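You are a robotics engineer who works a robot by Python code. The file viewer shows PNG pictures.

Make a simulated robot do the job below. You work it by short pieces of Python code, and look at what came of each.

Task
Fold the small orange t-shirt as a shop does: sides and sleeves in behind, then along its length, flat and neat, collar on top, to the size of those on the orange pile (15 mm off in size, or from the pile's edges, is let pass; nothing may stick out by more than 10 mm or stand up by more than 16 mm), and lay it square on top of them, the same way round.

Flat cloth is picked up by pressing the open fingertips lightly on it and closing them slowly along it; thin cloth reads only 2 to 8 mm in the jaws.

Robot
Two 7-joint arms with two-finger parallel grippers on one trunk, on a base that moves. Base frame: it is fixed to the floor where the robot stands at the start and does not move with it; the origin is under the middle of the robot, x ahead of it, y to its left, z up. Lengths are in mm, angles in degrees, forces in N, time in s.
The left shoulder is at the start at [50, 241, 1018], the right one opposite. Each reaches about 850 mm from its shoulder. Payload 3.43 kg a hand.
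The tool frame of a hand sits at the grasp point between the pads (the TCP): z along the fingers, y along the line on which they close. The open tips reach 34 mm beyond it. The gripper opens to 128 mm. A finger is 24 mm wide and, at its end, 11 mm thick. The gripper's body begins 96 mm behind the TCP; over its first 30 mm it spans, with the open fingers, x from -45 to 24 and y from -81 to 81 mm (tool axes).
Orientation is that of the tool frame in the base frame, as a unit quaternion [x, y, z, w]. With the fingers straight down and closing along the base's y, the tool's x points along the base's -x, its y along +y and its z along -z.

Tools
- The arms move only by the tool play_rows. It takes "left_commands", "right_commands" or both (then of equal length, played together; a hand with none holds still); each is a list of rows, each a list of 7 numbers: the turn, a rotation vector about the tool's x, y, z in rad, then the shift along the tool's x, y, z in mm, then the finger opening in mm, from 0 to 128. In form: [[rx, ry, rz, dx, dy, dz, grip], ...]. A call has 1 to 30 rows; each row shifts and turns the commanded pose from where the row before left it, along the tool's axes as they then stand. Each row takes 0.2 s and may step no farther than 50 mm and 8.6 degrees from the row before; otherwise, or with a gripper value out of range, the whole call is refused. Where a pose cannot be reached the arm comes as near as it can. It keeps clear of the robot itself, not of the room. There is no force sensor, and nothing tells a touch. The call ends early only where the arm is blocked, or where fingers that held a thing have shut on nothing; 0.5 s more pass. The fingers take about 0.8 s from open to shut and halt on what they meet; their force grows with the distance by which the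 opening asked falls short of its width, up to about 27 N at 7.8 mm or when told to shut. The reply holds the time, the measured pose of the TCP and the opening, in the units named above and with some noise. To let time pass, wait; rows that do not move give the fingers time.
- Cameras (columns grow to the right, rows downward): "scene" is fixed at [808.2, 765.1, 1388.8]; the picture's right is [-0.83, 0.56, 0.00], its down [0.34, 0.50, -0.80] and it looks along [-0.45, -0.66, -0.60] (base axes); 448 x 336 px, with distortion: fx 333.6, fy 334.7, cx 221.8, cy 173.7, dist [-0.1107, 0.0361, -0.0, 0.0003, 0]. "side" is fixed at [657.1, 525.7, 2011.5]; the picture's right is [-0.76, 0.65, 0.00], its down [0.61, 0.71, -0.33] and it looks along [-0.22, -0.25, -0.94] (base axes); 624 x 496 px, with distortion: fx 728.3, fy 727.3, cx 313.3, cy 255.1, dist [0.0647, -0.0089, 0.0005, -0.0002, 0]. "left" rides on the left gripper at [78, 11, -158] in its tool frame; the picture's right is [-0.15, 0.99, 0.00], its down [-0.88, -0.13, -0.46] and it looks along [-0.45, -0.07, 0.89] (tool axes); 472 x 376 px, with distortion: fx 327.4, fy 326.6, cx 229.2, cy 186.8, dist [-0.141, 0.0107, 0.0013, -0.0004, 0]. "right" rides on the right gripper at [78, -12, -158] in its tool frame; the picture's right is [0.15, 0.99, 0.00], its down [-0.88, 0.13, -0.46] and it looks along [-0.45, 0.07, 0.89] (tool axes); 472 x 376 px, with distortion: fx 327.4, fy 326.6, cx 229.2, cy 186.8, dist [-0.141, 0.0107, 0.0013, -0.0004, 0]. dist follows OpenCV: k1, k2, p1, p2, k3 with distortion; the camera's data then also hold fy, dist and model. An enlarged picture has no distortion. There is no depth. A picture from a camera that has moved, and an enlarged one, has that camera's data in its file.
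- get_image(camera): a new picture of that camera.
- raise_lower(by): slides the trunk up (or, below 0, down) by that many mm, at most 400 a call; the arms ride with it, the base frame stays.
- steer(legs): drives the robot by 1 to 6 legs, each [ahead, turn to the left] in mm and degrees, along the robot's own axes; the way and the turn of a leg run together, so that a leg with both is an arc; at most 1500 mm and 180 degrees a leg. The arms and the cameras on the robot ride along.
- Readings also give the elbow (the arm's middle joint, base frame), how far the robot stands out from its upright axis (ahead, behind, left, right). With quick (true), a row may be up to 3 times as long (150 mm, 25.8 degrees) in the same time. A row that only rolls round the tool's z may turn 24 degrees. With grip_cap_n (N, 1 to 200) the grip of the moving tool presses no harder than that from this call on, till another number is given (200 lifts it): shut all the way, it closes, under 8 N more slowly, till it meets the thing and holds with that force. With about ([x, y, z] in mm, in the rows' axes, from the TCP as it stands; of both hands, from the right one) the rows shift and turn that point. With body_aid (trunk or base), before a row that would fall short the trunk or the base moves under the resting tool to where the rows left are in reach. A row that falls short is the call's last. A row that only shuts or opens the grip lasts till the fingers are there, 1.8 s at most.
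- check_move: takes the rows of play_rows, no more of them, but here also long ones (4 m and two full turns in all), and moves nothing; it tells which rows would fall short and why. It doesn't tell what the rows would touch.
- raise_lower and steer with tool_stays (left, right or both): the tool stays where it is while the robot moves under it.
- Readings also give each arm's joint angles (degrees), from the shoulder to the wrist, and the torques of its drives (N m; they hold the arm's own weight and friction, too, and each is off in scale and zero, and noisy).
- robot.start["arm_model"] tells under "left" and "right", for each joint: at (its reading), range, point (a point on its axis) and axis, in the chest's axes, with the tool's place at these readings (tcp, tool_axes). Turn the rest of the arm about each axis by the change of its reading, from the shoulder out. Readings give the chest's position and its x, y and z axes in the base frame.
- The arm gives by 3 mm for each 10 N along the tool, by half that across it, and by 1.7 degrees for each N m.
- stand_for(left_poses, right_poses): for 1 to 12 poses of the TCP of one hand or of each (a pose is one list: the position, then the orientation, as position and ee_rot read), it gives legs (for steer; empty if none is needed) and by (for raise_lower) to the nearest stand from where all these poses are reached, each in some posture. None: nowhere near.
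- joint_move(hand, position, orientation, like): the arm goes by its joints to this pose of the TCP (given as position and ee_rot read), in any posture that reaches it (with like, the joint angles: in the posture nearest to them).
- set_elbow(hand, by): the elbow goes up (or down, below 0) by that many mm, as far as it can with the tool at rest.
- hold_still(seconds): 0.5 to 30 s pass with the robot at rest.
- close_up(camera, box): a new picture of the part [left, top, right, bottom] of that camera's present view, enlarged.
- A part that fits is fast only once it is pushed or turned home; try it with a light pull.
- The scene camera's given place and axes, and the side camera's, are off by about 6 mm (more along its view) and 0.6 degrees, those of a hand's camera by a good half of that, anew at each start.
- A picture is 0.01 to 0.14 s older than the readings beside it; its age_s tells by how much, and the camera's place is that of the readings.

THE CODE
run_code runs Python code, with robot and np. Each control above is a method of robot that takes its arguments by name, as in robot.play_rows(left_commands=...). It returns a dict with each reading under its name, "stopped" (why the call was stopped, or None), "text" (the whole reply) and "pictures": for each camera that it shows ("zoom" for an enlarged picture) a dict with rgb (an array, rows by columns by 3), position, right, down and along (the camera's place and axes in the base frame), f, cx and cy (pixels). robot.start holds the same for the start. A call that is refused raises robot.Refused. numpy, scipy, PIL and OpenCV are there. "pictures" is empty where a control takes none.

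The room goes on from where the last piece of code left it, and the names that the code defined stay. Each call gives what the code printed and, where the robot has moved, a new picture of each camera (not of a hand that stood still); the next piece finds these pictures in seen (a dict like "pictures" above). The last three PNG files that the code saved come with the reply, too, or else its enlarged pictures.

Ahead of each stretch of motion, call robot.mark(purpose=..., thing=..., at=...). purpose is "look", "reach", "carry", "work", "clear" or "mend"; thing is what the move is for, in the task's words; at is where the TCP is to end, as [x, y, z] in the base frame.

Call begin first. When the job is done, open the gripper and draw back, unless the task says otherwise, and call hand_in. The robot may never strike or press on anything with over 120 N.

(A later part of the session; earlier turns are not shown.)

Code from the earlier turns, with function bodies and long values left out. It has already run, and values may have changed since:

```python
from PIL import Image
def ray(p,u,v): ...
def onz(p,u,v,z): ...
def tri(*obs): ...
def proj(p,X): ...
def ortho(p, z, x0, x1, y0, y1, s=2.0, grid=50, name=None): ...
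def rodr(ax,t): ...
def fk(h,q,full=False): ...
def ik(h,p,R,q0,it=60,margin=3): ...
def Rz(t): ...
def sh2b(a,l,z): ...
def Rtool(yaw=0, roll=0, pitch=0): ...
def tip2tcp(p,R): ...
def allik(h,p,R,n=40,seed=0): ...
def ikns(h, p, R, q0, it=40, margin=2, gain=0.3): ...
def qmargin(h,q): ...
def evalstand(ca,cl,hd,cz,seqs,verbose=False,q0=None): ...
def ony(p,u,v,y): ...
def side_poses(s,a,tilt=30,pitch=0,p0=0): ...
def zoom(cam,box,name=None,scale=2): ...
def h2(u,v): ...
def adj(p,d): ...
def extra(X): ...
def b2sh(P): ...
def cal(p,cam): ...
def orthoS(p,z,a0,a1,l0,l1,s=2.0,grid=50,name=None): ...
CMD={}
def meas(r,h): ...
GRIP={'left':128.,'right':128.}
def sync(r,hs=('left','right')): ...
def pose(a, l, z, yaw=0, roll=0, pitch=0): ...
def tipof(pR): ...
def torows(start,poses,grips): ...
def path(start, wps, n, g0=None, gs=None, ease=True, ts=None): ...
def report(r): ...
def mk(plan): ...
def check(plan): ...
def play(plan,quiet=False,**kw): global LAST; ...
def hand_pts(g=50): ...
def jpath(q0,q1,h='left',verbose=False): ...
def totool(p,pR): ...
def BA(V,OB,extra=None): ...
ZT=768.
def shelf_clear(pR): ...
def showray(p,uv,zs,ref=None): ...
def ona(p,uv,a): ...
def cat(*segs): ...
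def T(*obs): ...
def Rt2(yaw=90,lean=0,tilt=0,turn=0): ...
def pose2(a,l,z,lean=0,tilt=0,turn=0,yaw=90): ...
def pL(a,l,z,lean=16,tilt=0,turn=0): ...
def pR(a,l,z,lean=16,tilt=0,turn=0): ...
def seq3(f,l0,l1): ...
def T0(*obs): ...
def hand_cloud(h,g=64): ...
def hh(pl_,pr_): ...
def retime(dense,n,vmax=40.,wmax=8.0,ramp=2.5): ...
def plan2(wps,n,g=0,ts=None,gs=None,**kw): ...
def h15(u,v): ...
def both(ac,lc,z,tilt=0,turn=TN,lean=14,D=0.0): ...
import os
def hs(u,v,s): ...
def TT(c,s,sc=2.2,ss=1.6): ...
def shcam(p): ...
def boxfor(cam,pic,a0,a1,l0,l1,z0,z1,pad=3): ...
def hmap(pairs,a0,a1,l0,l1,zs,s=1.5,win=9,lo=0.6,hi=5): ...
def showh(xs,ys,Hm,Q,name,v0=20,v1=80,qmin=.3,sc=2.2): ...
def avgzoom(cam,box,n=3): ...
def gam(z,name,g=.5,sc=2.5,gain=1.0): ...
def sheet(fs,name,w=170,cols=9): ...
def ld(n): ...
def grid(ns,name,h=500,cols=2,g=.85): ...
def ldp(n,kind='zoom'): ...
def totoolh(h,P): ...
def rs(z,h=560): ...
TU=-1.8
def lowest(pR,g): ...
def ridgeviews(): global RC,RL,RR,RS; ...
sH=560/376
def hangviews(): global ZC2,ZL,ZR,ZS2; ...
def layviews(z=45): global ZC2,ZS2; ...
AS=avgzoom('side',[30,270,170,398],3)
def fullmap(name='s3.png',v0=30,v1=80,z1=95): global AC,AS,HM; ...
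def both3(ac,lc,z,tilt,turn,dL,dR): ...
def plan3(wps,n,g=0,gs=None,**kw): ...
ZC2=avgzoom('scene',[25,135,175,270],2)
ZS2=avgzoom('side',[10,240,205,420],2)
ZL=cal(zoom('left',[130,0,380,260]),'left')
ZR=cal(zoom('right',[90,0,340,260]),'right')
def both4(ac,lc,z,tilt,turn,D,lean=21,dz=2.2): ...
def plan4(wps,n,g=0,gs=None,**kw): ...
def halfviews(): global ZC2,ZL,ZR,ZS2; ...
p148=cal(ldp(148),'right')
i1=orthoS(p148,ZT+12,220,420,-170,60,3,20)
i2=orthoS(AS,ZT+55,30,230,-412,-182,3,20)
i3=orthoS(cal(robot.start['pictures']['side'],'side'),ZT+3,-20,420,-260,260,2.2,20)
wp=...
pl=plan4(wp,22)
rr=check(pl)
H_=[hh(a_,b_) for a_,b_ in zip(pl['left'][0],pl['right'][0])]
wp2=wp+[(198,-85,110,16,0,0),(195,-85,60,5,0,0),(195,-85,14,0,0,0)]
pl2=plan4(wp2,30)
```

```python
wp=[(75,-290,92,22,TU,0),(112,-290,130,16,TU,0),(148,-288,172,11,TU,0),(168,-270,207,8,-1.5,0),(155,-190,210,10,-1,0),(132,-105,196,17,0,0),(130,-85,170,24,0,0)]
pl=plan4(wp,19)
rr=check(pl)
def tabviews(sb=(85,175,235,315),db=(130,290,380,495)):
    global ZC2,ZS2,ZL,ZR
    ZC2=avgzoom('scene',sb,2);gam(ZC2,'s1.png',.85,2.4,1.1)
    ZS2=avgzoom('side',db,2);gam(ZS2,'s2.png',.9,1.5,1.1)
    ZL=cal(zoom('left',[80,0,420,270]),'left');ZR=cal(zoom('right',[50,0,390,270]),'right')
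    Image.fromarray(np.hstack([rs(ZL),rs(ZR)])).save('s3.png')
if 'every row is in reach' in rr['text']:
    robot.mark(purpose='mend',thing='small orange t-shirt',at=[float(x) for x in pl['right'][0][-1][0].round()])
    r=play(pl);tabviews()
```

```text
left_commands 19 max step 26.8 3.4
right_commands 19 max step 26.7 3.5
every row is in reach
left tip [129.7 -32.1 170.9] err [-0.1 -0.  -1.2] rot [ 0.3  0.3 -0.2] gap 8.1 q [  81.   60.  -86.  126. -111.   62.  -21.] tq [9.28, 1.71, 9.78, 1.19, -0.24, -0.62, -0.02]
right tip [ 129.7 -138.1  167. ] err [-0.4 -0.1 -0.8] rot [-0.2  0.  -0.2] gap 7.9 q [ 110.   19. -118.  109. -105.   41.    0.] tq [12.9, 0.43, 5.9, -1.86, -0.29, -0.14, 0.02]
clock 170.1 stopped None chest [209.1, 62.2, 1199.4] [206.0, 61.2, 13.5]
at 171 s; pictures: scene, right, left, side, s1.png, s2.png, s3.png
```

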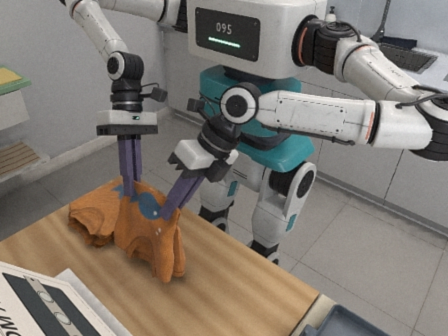

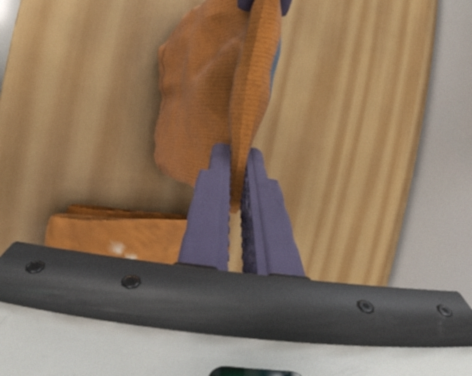

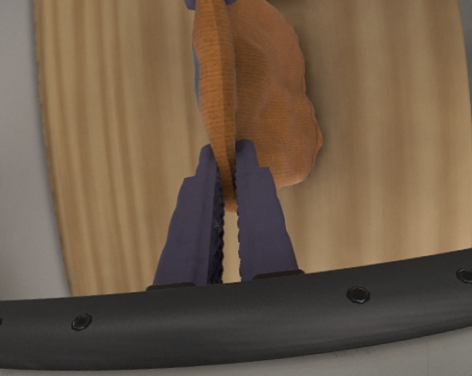

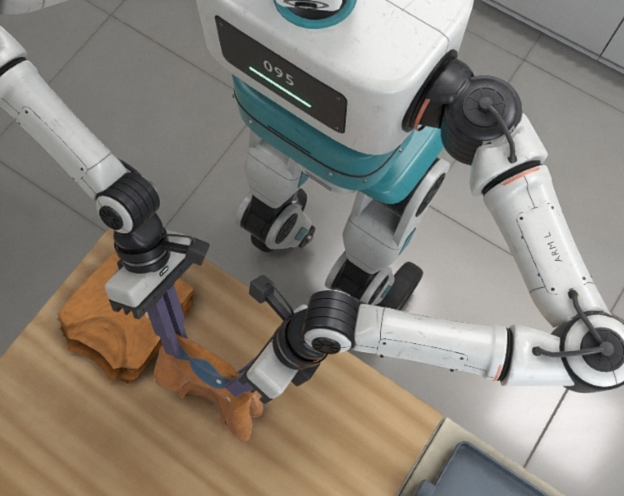

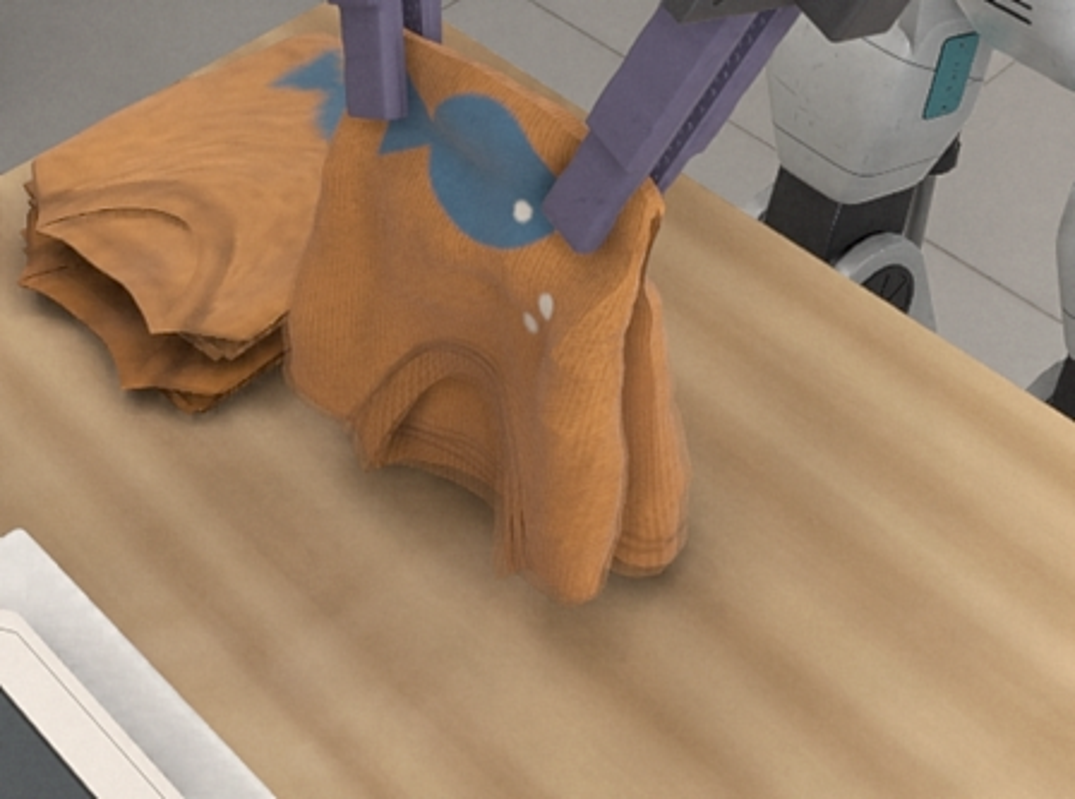

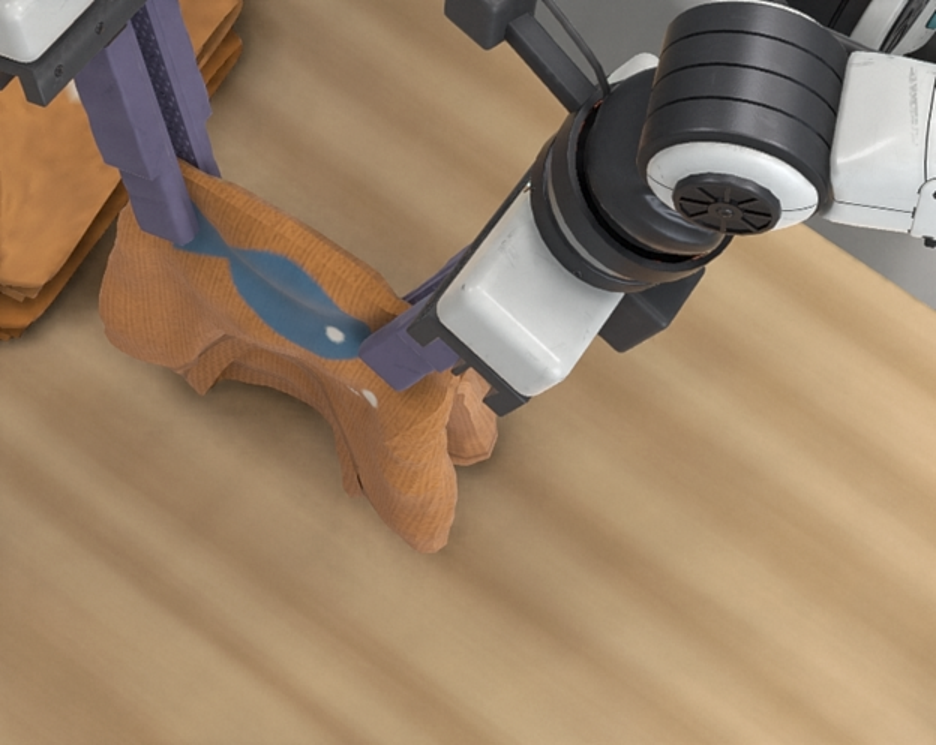

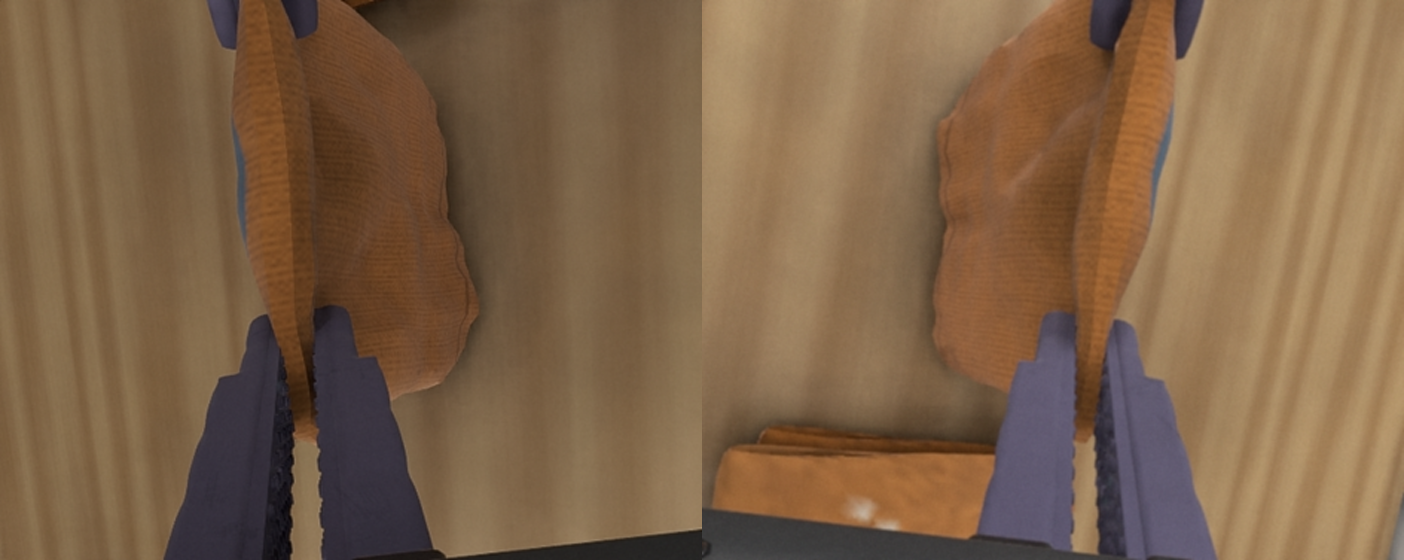

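```python
print('shoulder L',TT((577,603),(429,553),2.4,1.5))
print('tip L',TT((500,574),(347,494),2.4,1.5))
print('tip R',TT((367,471),(201,394),2.4,1.5))
print('hem L',TT((655,574),(478,463),2.4,1.5))
for uv in((478,305),(447,200),(437,105),(443,381)):print([b2sh(onz(ZL,*hs(*uv,sH),ZT+z)).round() for z in(8,)])
```

```text
shoulder L (array([187.9,   4.4,  43.5]), array([0.2, 0.2]))
tip L (array([184.6, -45.1,  14.6]), array([0.4, 0.4]))
tip R (array([ 181.9, -128.3,   10.2]), array([1.1, 1.1]))
hem L (array([142. ,  -3.3,   4. ]), array([0.5, 0.5]))
[array([104., -37., 776.])]
[array([114., -95., 776.])]
[array([ 113., -145.,  776.])]
[array([128.,   3., 776.])]
at 171 s; pictures: none, as the robot has not moved
```

```python
wp=[(140,-85,162,27,0,0),(172,-85,158,32,0,0),(194,-85,150,30,0,0),(198,-85,128,18,0,0),(196,-85,108,9,0,0)]
pl=plan4(wp,13)
rr=check(pl)
if 'every row is in reach' in rr['text']:
    robot.mark(purpose='mend',thing='small orange t-shirt',at=[float(x) for x in pl['right'][0][-1][0].round()])
    r=play(pl);tabviews((60,185,220,325),(110,300,360,495))
```

```text
left_commands 13 max step 17.7 3.5
right_commands 13 max step 17.7 3.5
every row is in reach
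left tip [196.1 -32.2 108.9] err [ 0.1  0.1 -1.4] rot [-0.1  0.1 -0.1] gap 8.1 q [ 79.  47. -88.  93. -91.  63. -42.] tq [12.22, 1.67, 10.45, 1.95, -0.02, -0.48, 0.1]
right tip [ 195.7 -138.4  105.6] err [-0.3 -0.6 -0.3] rot [-0. -0.  0.] gap 7.8 q [  96.   11. -114.   74.  -71.   48.  -41.] tq [15.82, -0.25, 5.69, -1.54, 0.09, -0.34, 0.08]
clock 174.2 stopped None chest [209.1, 62.1, 1199.4] [205.9, 61.2, 13.5]
at 176 s; pictures: scene, right, left, side, s1.png, s2.png, s3.png
```

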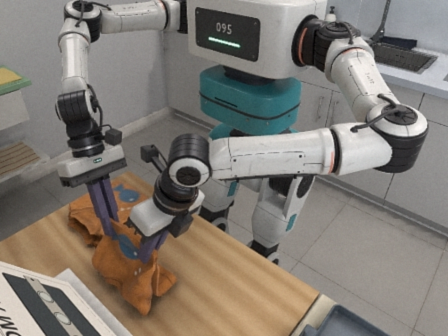

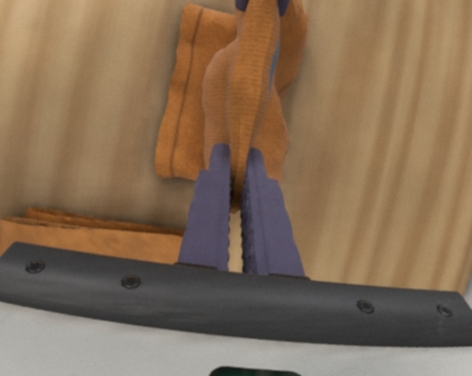

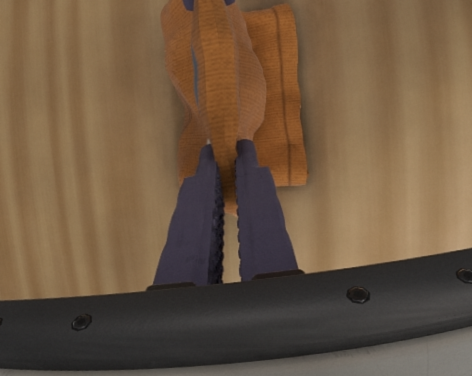

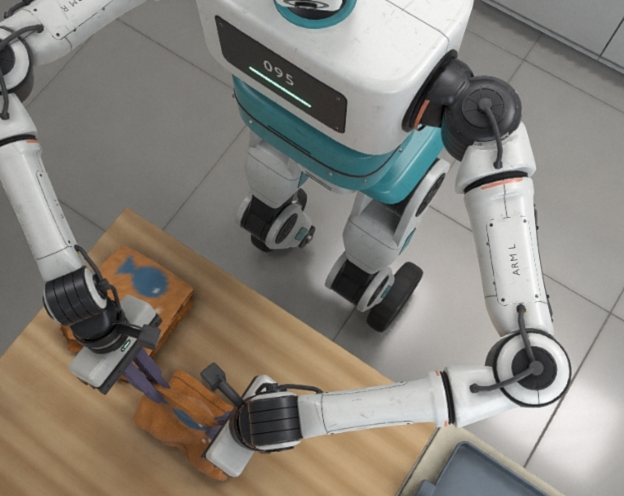

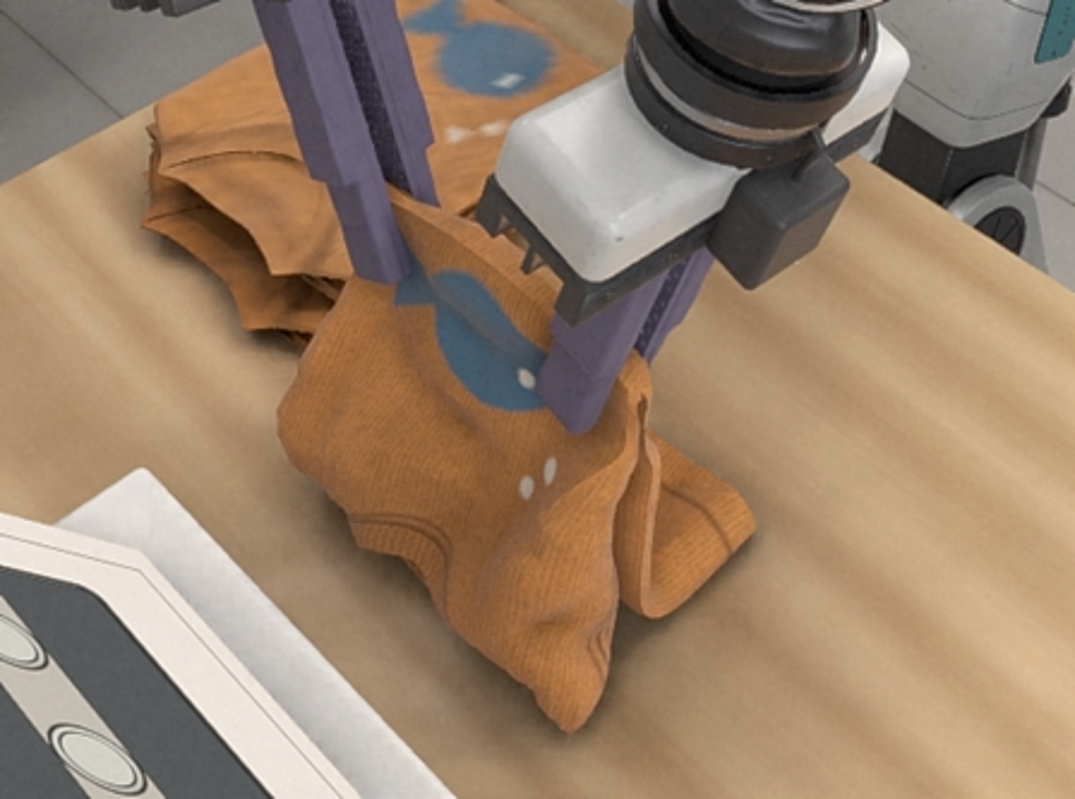

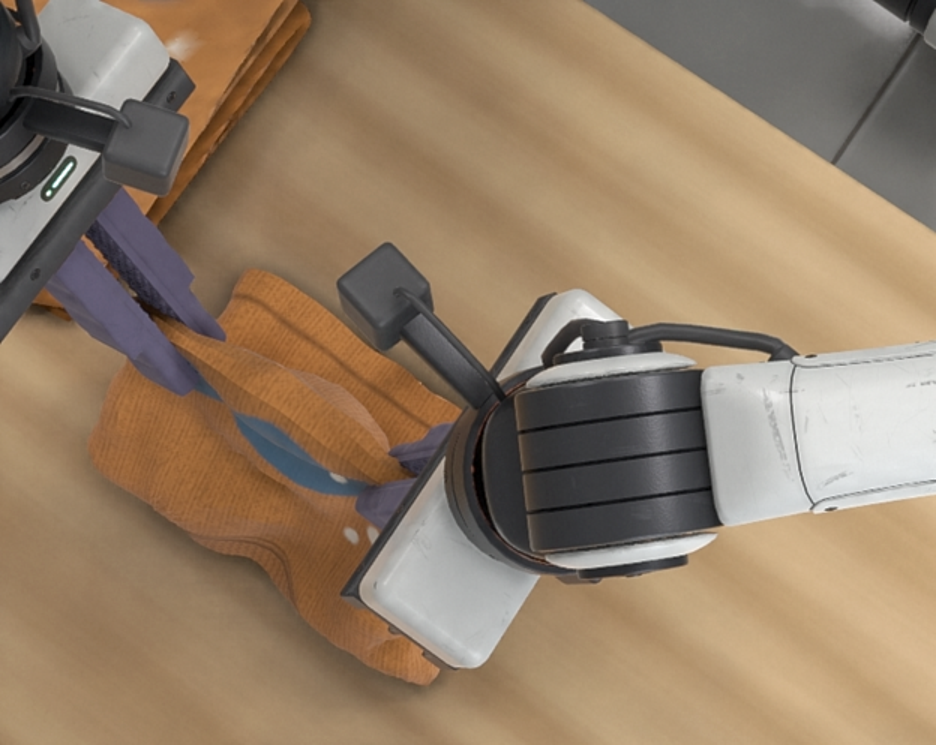

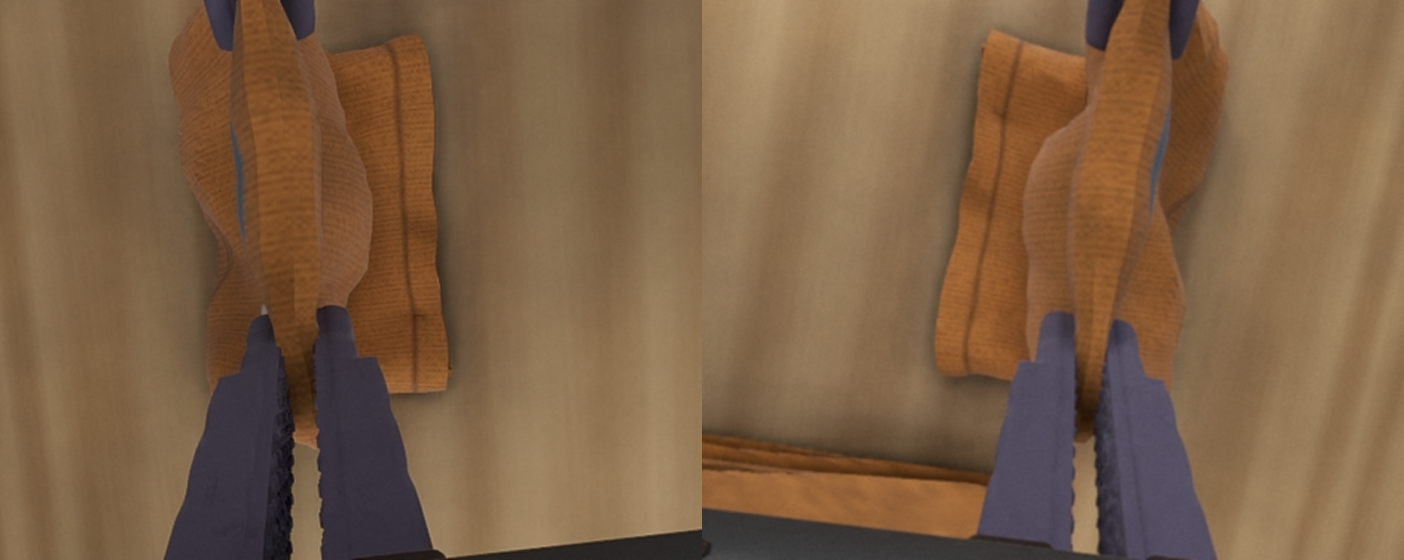

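```python
wp=[(196,-85,135,18,0,0,21,1.5),(192,-85,153,25,0,0,21,.5),(172,-85,153,26,0,0,21,.5),(156,-85,148,24,0,0,21,.5),(153,-85,132,17,0,0,21,1),(156,-85,116,11,0,0,21,1.5)]
pl=plan4(wp,13)
rr=check(pl)
if 'every row is in reach' in rr['text']:
    robot.mark(purpose='mend',thing='small orange t-shirt',at=[float(x) for x in pl['right'][0][-1][0].round()])
    r=play(pl);tabviews((60,185,220,325),(110,300,360,495))
```

```text
left_commands 13 max step 17.9 3.7
right_commands 13 max step 17.9 3.7
every row is in reach
left tip [156.5 -32.  116.4] err [ 0.6  0.2 -1.1] rot [ 0.   0.2 -0.2] gap 8.1 q [ 80.  52. -90. 106. -96.  61. -34.] tq [11.6, 1.29, 10.3, 1.84, -0.11, -0.47, 0.09]
right tip [ 155.1 -138.6  113.4] err [-1.  -0.9 -1.2] rot [ 0.1 -0.1 -0.1] gap 7.8 q [ 103.   14. -120.   89.  -76.   40.  -28.] tq [14.3, 0.49, 5.72, -2.27, -0.01, -0.39, 0.01]
clock 179.2 stopped None chest [209.1, 62.0, 1198.6] [206.0, 61.2, 13.5]
at 179 s; pictures: scene, right, left, side, s1.png, s2.png, s3.png
```

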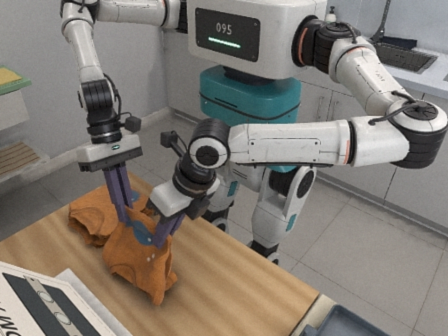

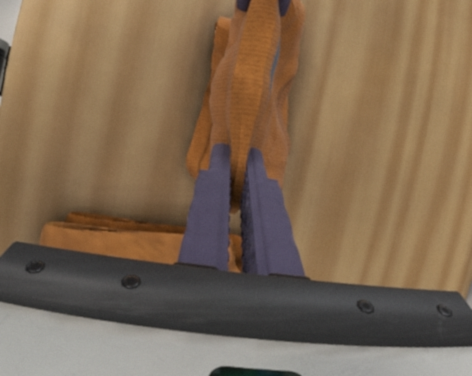

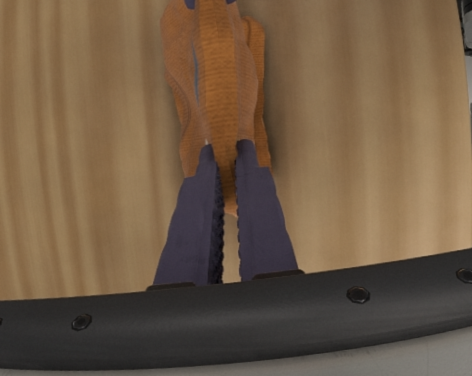

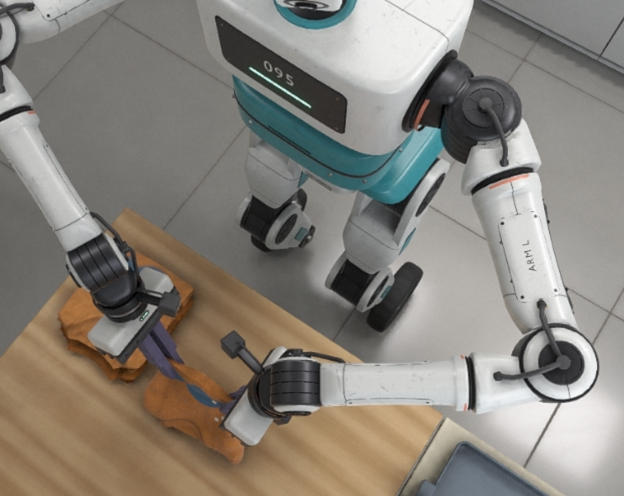

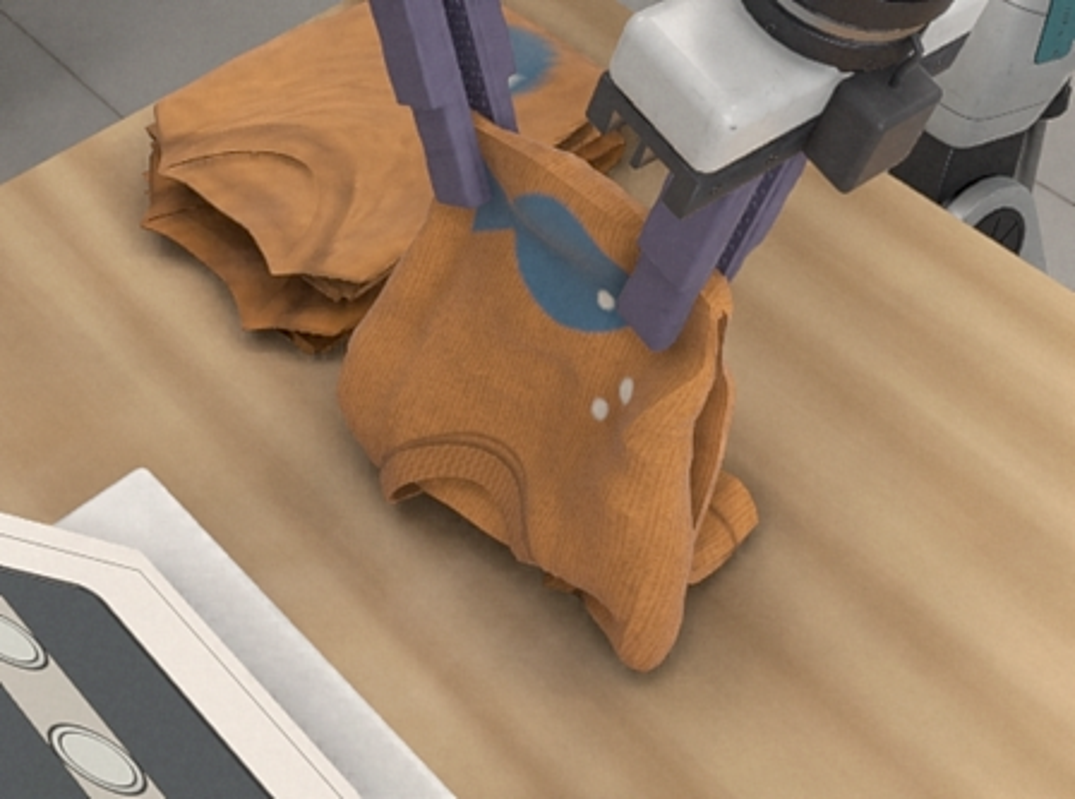

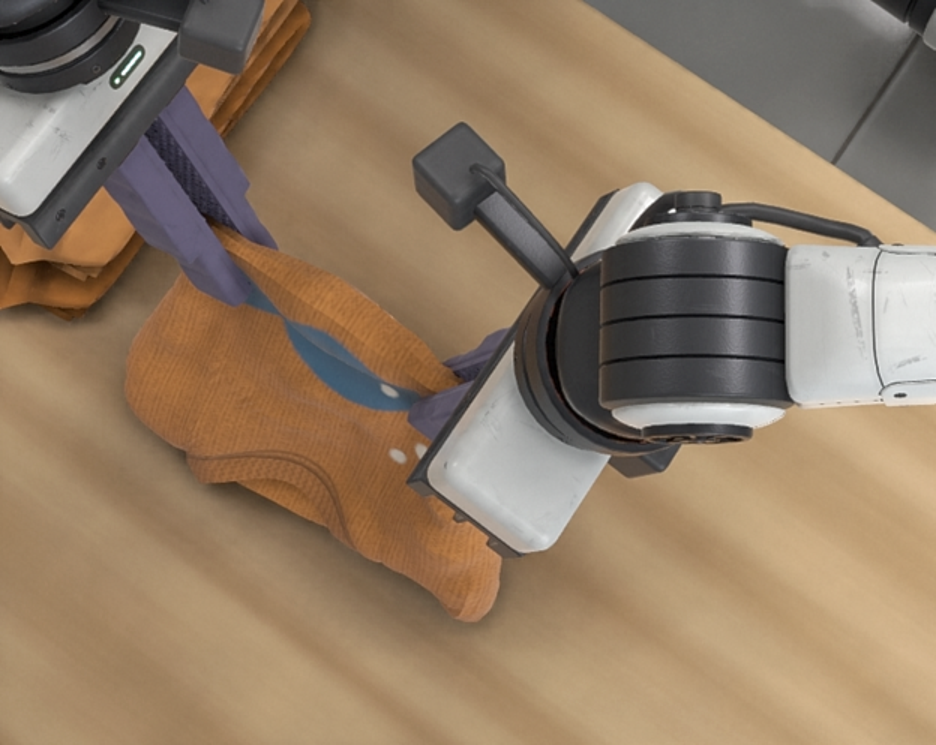

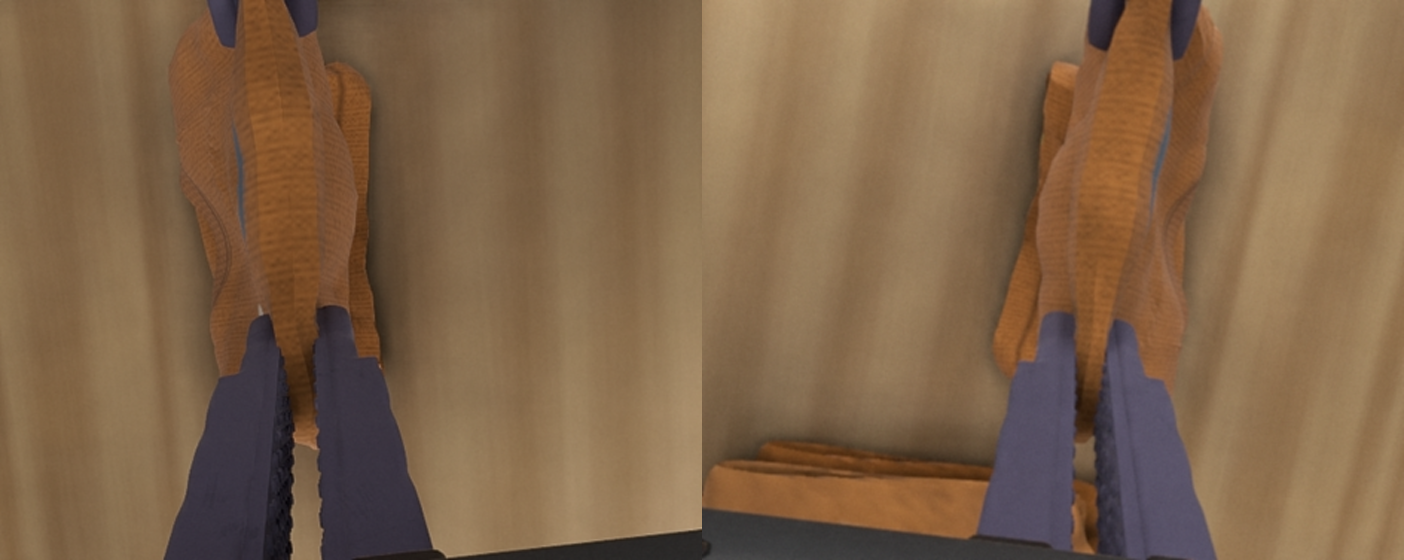

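```python
print('tip L',b2sh(onz(ZC2,*hs(548,587,2.4),ZT+2)).round(),'hem L',b2sh(onz(ZC2,*hs(758,522,2.4),ZT+4)).round(),'hem belly',b2sh(onz(ZC2,*hs(690,584,2.4),ZT+6)).round())
print('shoulder L',TT((642,671),(470,622),2.4,1.5),'tip R',TT((388,502),(203,484),2.4,1.5))
U=avgzoom('scene',[105,255,180,312],4);gam(U,'s1.png',.7,2.6,1.4)
for tl in(0,15):
    wp=[(120,-85,165,8,0,0),(40,-85,160,5,0,0),(-20,-85,120,tl,0,0),(-70,-85,40,tl,0,0)]
    rr=check(plan4(wp,16))
```

```text
tip L [219. -49. 770.] hem L [149.  -4. 772.] hem belly [186.  -4. 774.]
shoulder L (array([223. ,   6.9,   5. ]), array([0.8, 0.8])) tip R (array([ 235. , -126.5,    6.7]), array([0.1, 0.1]))
left_commands 16 max step 23.9 2.0
right_commands 16 max step 23.8 2.0
every row is in reach
left_commands 16 max step 24.9 4.2
right_commands 16 max step 24.9 4.2
left hand would fall short: row 10, 11, 12, 13 (row 10: joint 4 at its end (1 is at the shoulder); short by 16.0 mm and 2.0 degrees; the last pose is in reach with the trunk moved by -350.0 mm; with body_aid the robot looks for a place from which the rows are in reach)
at 179 s; pictures: scene, side, s1.png
```

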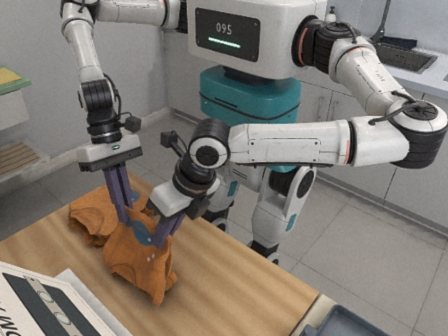

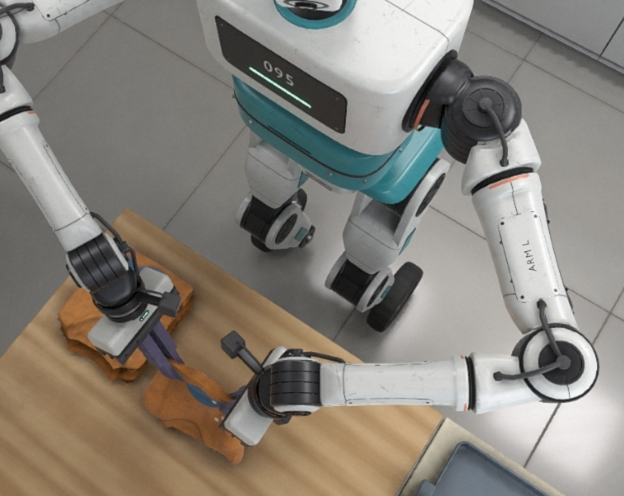

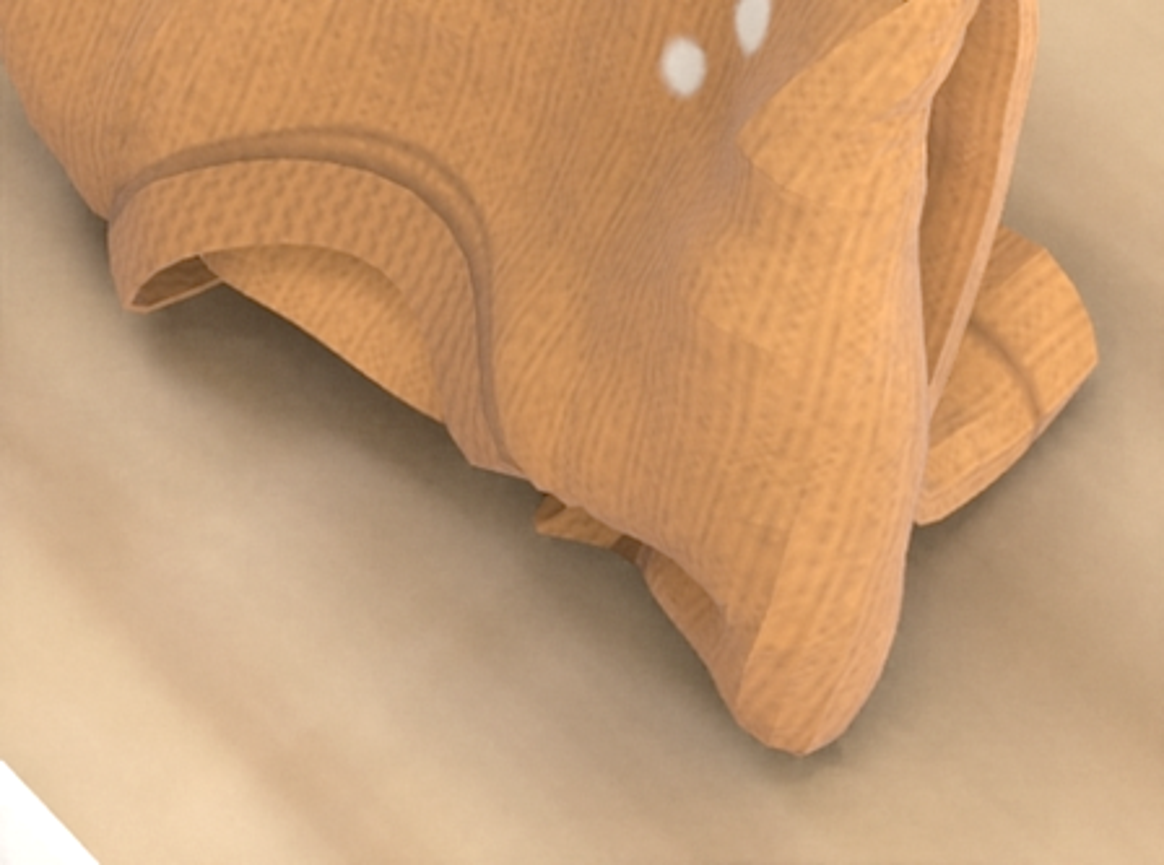

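```python
wp=[(162,-85,150,13,0,0,21,1),(148,-85,176,8,0,0,21,.5),(75,-85,178,4,0,0,21,.5),(24,-85,174,3,0,0,21,.5)]
plA=plan4(wp,12);rr=check(plA)
wpB=[(25,-85,163,6,0,0,21,.5),(46,-85,160,19,0,0,21,.5),(60,-85,158,26,0,0,21,.5),(52,-85,151,24,0,0,21,.5),(27,-85,135,15,0,0,21,.5),(2,-85,113,7,0,0,21,.5)]
rr2=check(plan4(wp+wpB+[(-22,-85,82,2,0,0,21,.5),(-38,-85,48,0,0,0,21,.5),(-44,-85,26,0,0,0,21,.5)],30))
if 'every row is in reach' in rr['text'] and 'every row is in reach' in rr2['text']:
    robot.mark(purpose='mend',thing='small orange t-shirt',at=[float(x) for x in both4(*wpB[-1])[1][0].round()])
    r=play(plA,quiet=True)
    plB=plan4(wpB,14);rr=check(plB)
    if 'every row is in reach' in rr['text']:
        r=play(plB);tabviews((120,165,260,290),(170,230,390,420))
```

```text
left_commands 12 max step 21.0 3.9
right_commands 12 max step 21.1 3.8
every row is in reach
left_commands 30 max step 19.2 3.9
right_commands 30 max step 19.4 3.9
every row is in reach
left_commands 14 max step 15.7 3.9
right_commands 14 max step 15.7 3.9
every row is in reach
left tip [  2.5 -31.8 112.2] err [ 0.4  0.4 -1.3] rot [ 0.  -0.1  0.1] gap 8.0 q [  78.   64.  -94.  136. -106.   62.  -13.] tq [7.62, 1.34, 8.12, 1.99, -0.02, -0.32, 0.01]
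right tip [   1.5 -138.5  111.3] err [-0.7 -0.7 -1.2] rot [ 0.1 -0.3 -0.1] gap 7.8 q [ 114.   14. -128.  120.  -96.   31.    9.] tq [11.11, 0.93, 4.75, -1.14, -0.07, -0.28, 0.0]
clock 185.4 stopped None chest [209.2, 62.1, 1199.5] [205.9, 61.2, 13.5]
at 188 s; pictures: scene, right, left, side, s1.png, s2.png, s3.png
```

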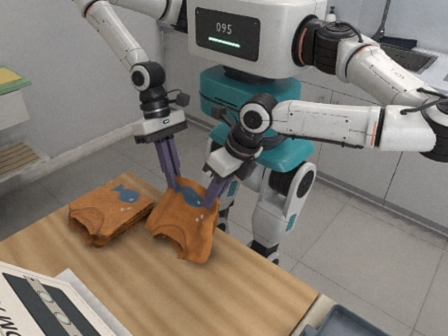

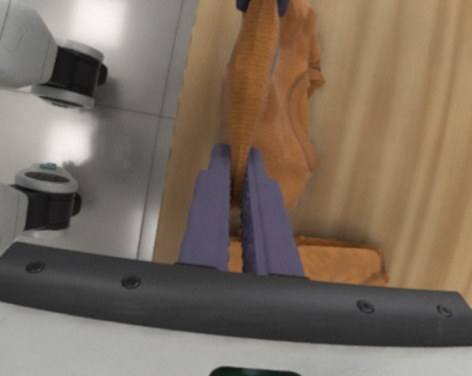

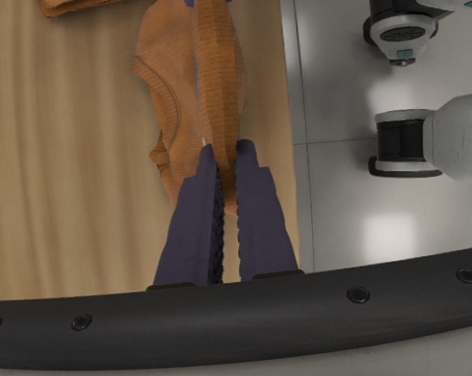

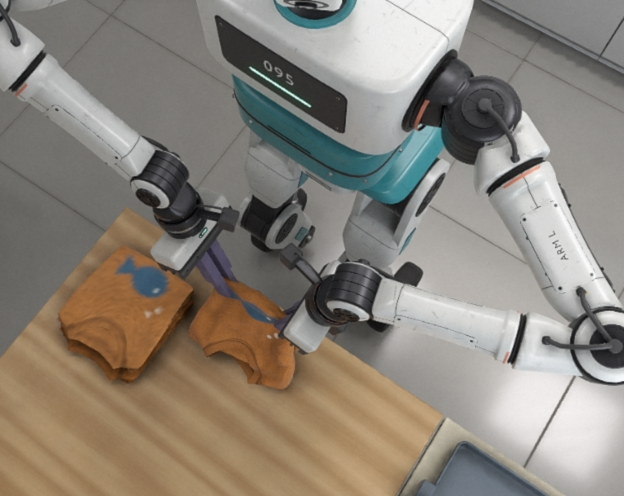

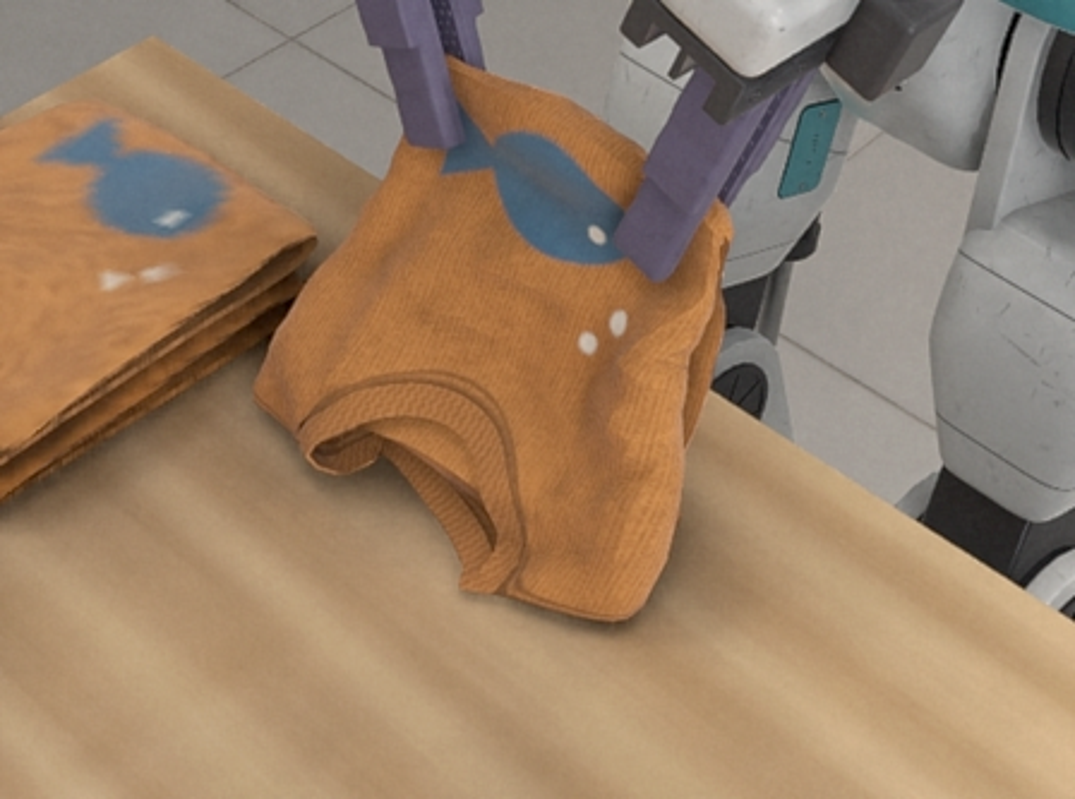

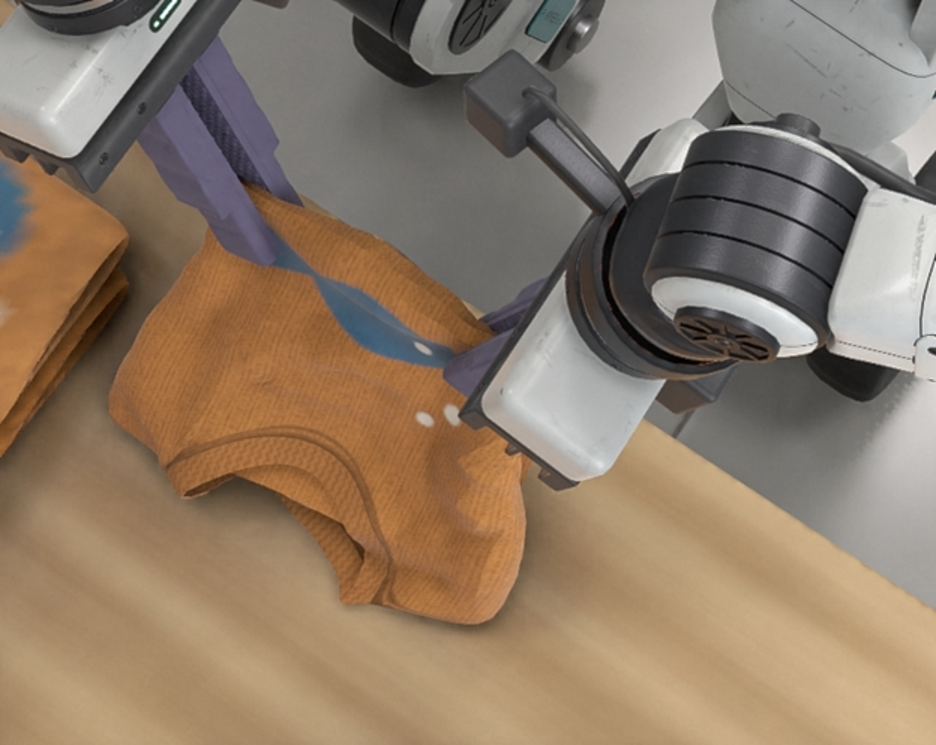

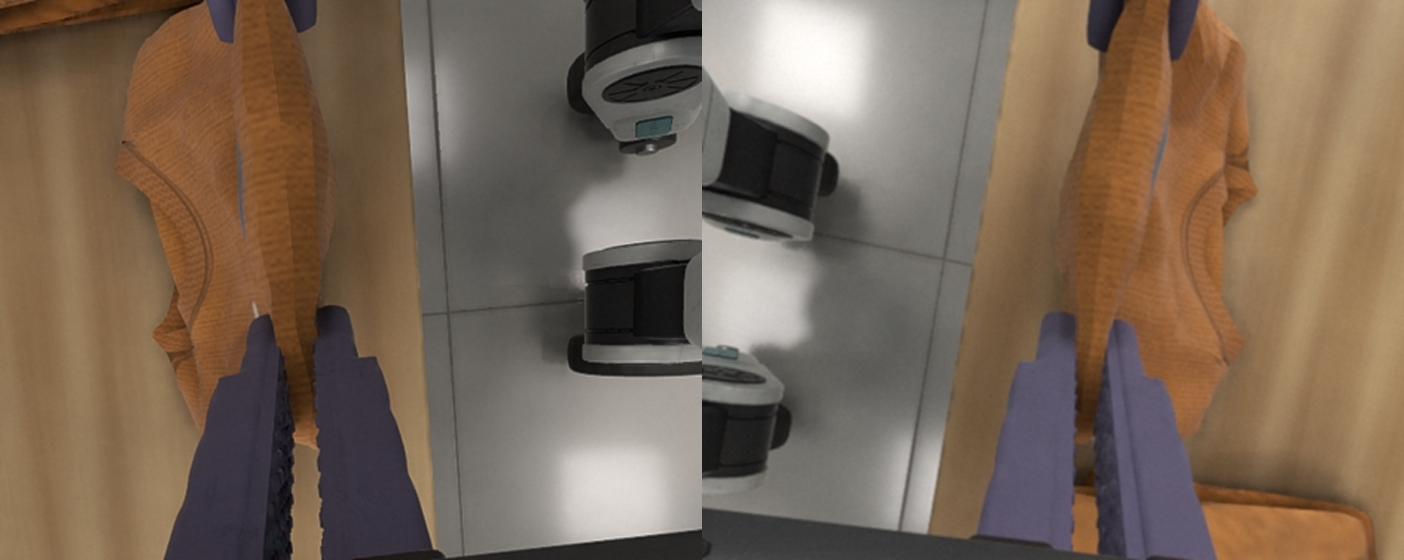

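```python
import inspect
print({h:tipof(CMD[h]) for h in CMD}, GRIP)
```

```text
{'left': array([  2. , -32.2, 113.5]), 'right': array([   2. , -137.8,  112.5])} {'left': 0.0, 'right': 0.0}
at 188 s; pictures: none, as the robot has not moved
```

```python
tabviews()
```

```text
at 194 s; pictures: s1.png, s2.png, s3.png
```

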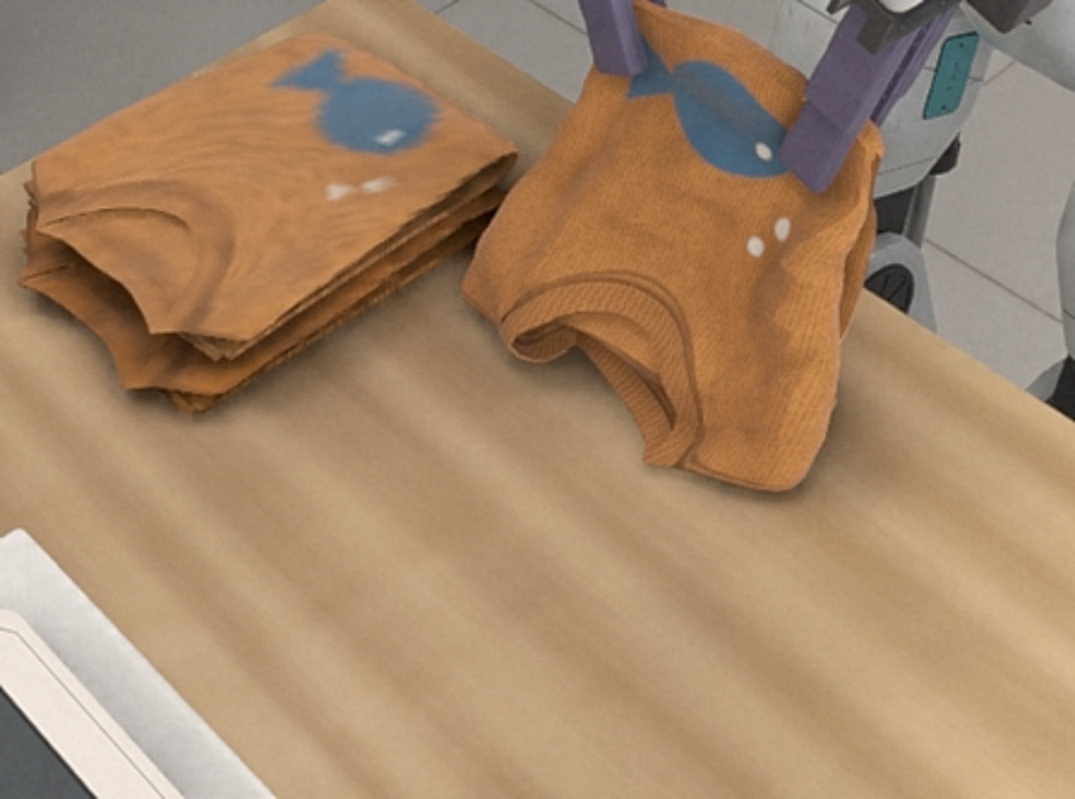

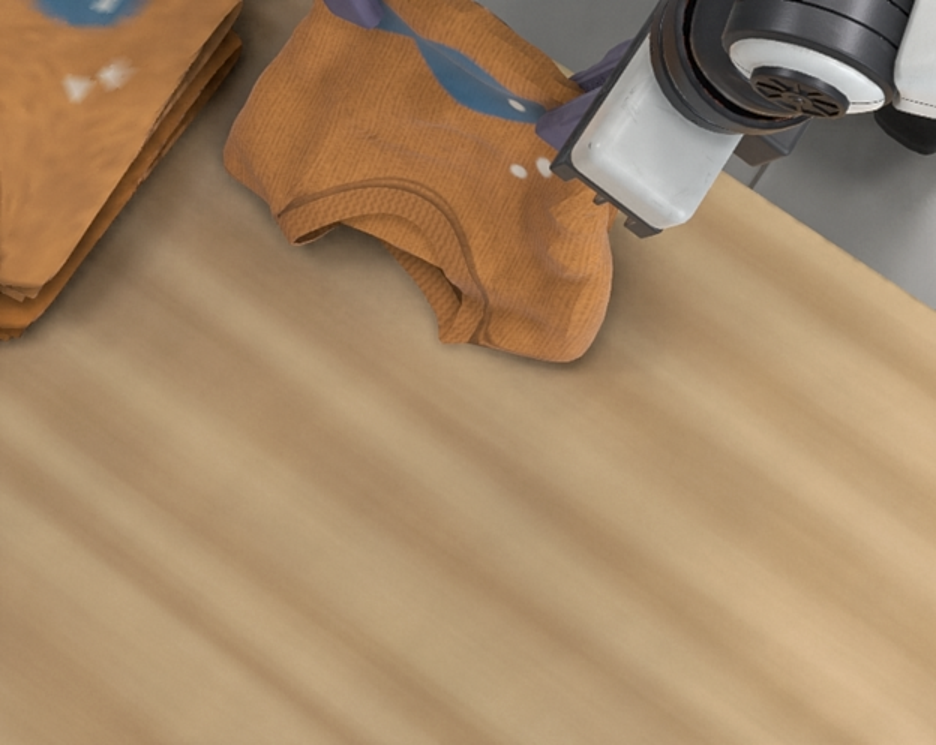

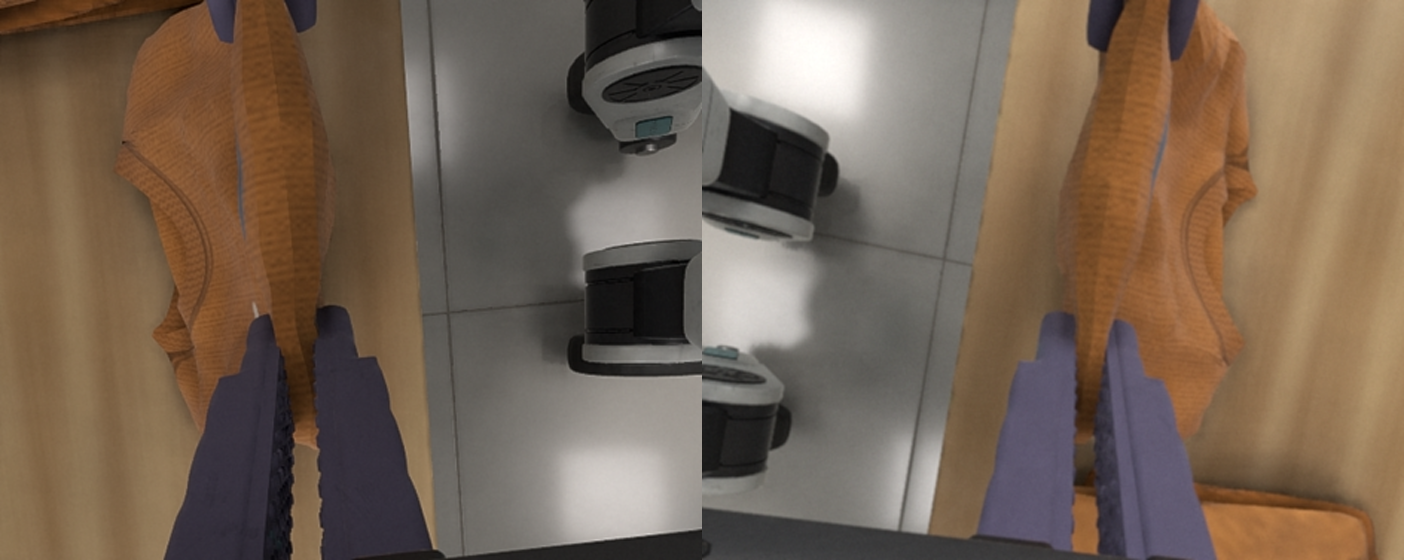

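```python
print('tipL',TT((655,463),(441,343),2.4,1.5),'tipR',TT((515,358),(294,244),2.4,1.5))
pl=plan4([(-22,-85,82,2,0,0,21,.5),(-38,-85,48,0,0,0,21,.5),(-44,-85,26,0,0,0,21,.5)],9)
rr=check(pl)
if 'every row is in reach' in rr['text']:
    robot.mark(purpose='mend',thing='small orange t-shirt',at=[float(x) for x in pl['left'][0][-1][0]])
    play(pl)
    tabviews((85,155,235,295),(130,260,380,465))
```

```text
tipL (array([102.3, -45.7,   0.8]), array([2.4, 2.4])) tipR (array([ 100.5, -130.1,    6.6]), array([0.6, 0.6]))
left_commands 9 max step 16.2 1.9
right_commands 9 max step 16.2 1.9
every row is in reach
left tip [-44.3 -31.7  24.9] err [-0.4  0.4 -1.5] rot [ 0.2 -0.1  0. ] gap 8.0 q [  67.   62. -100.  132. -116.   55.  -12.] tq [6.66, 3.7, 6.96, 3.53, -0.07, -0.37, 0.09]
right tip [ -45.  -138.5   24.6] err [-1.1 -0.6 -0.8] rot [-0.1 -0.1 -0. ] gap 7.8 q [  97.   15. -128.  117. -107.   34.   12.] tq [11.39, 0.34, 4.72, 0.57, -0.04, -0.12, 0.08]
clock 200.5 stopped None chest [209.0, 62.1, 1198.9] [205.9, 61.2, 13.5]
at 201 s; pictures: scene, right, left, side, s1.png, s2.png, s3.png
```

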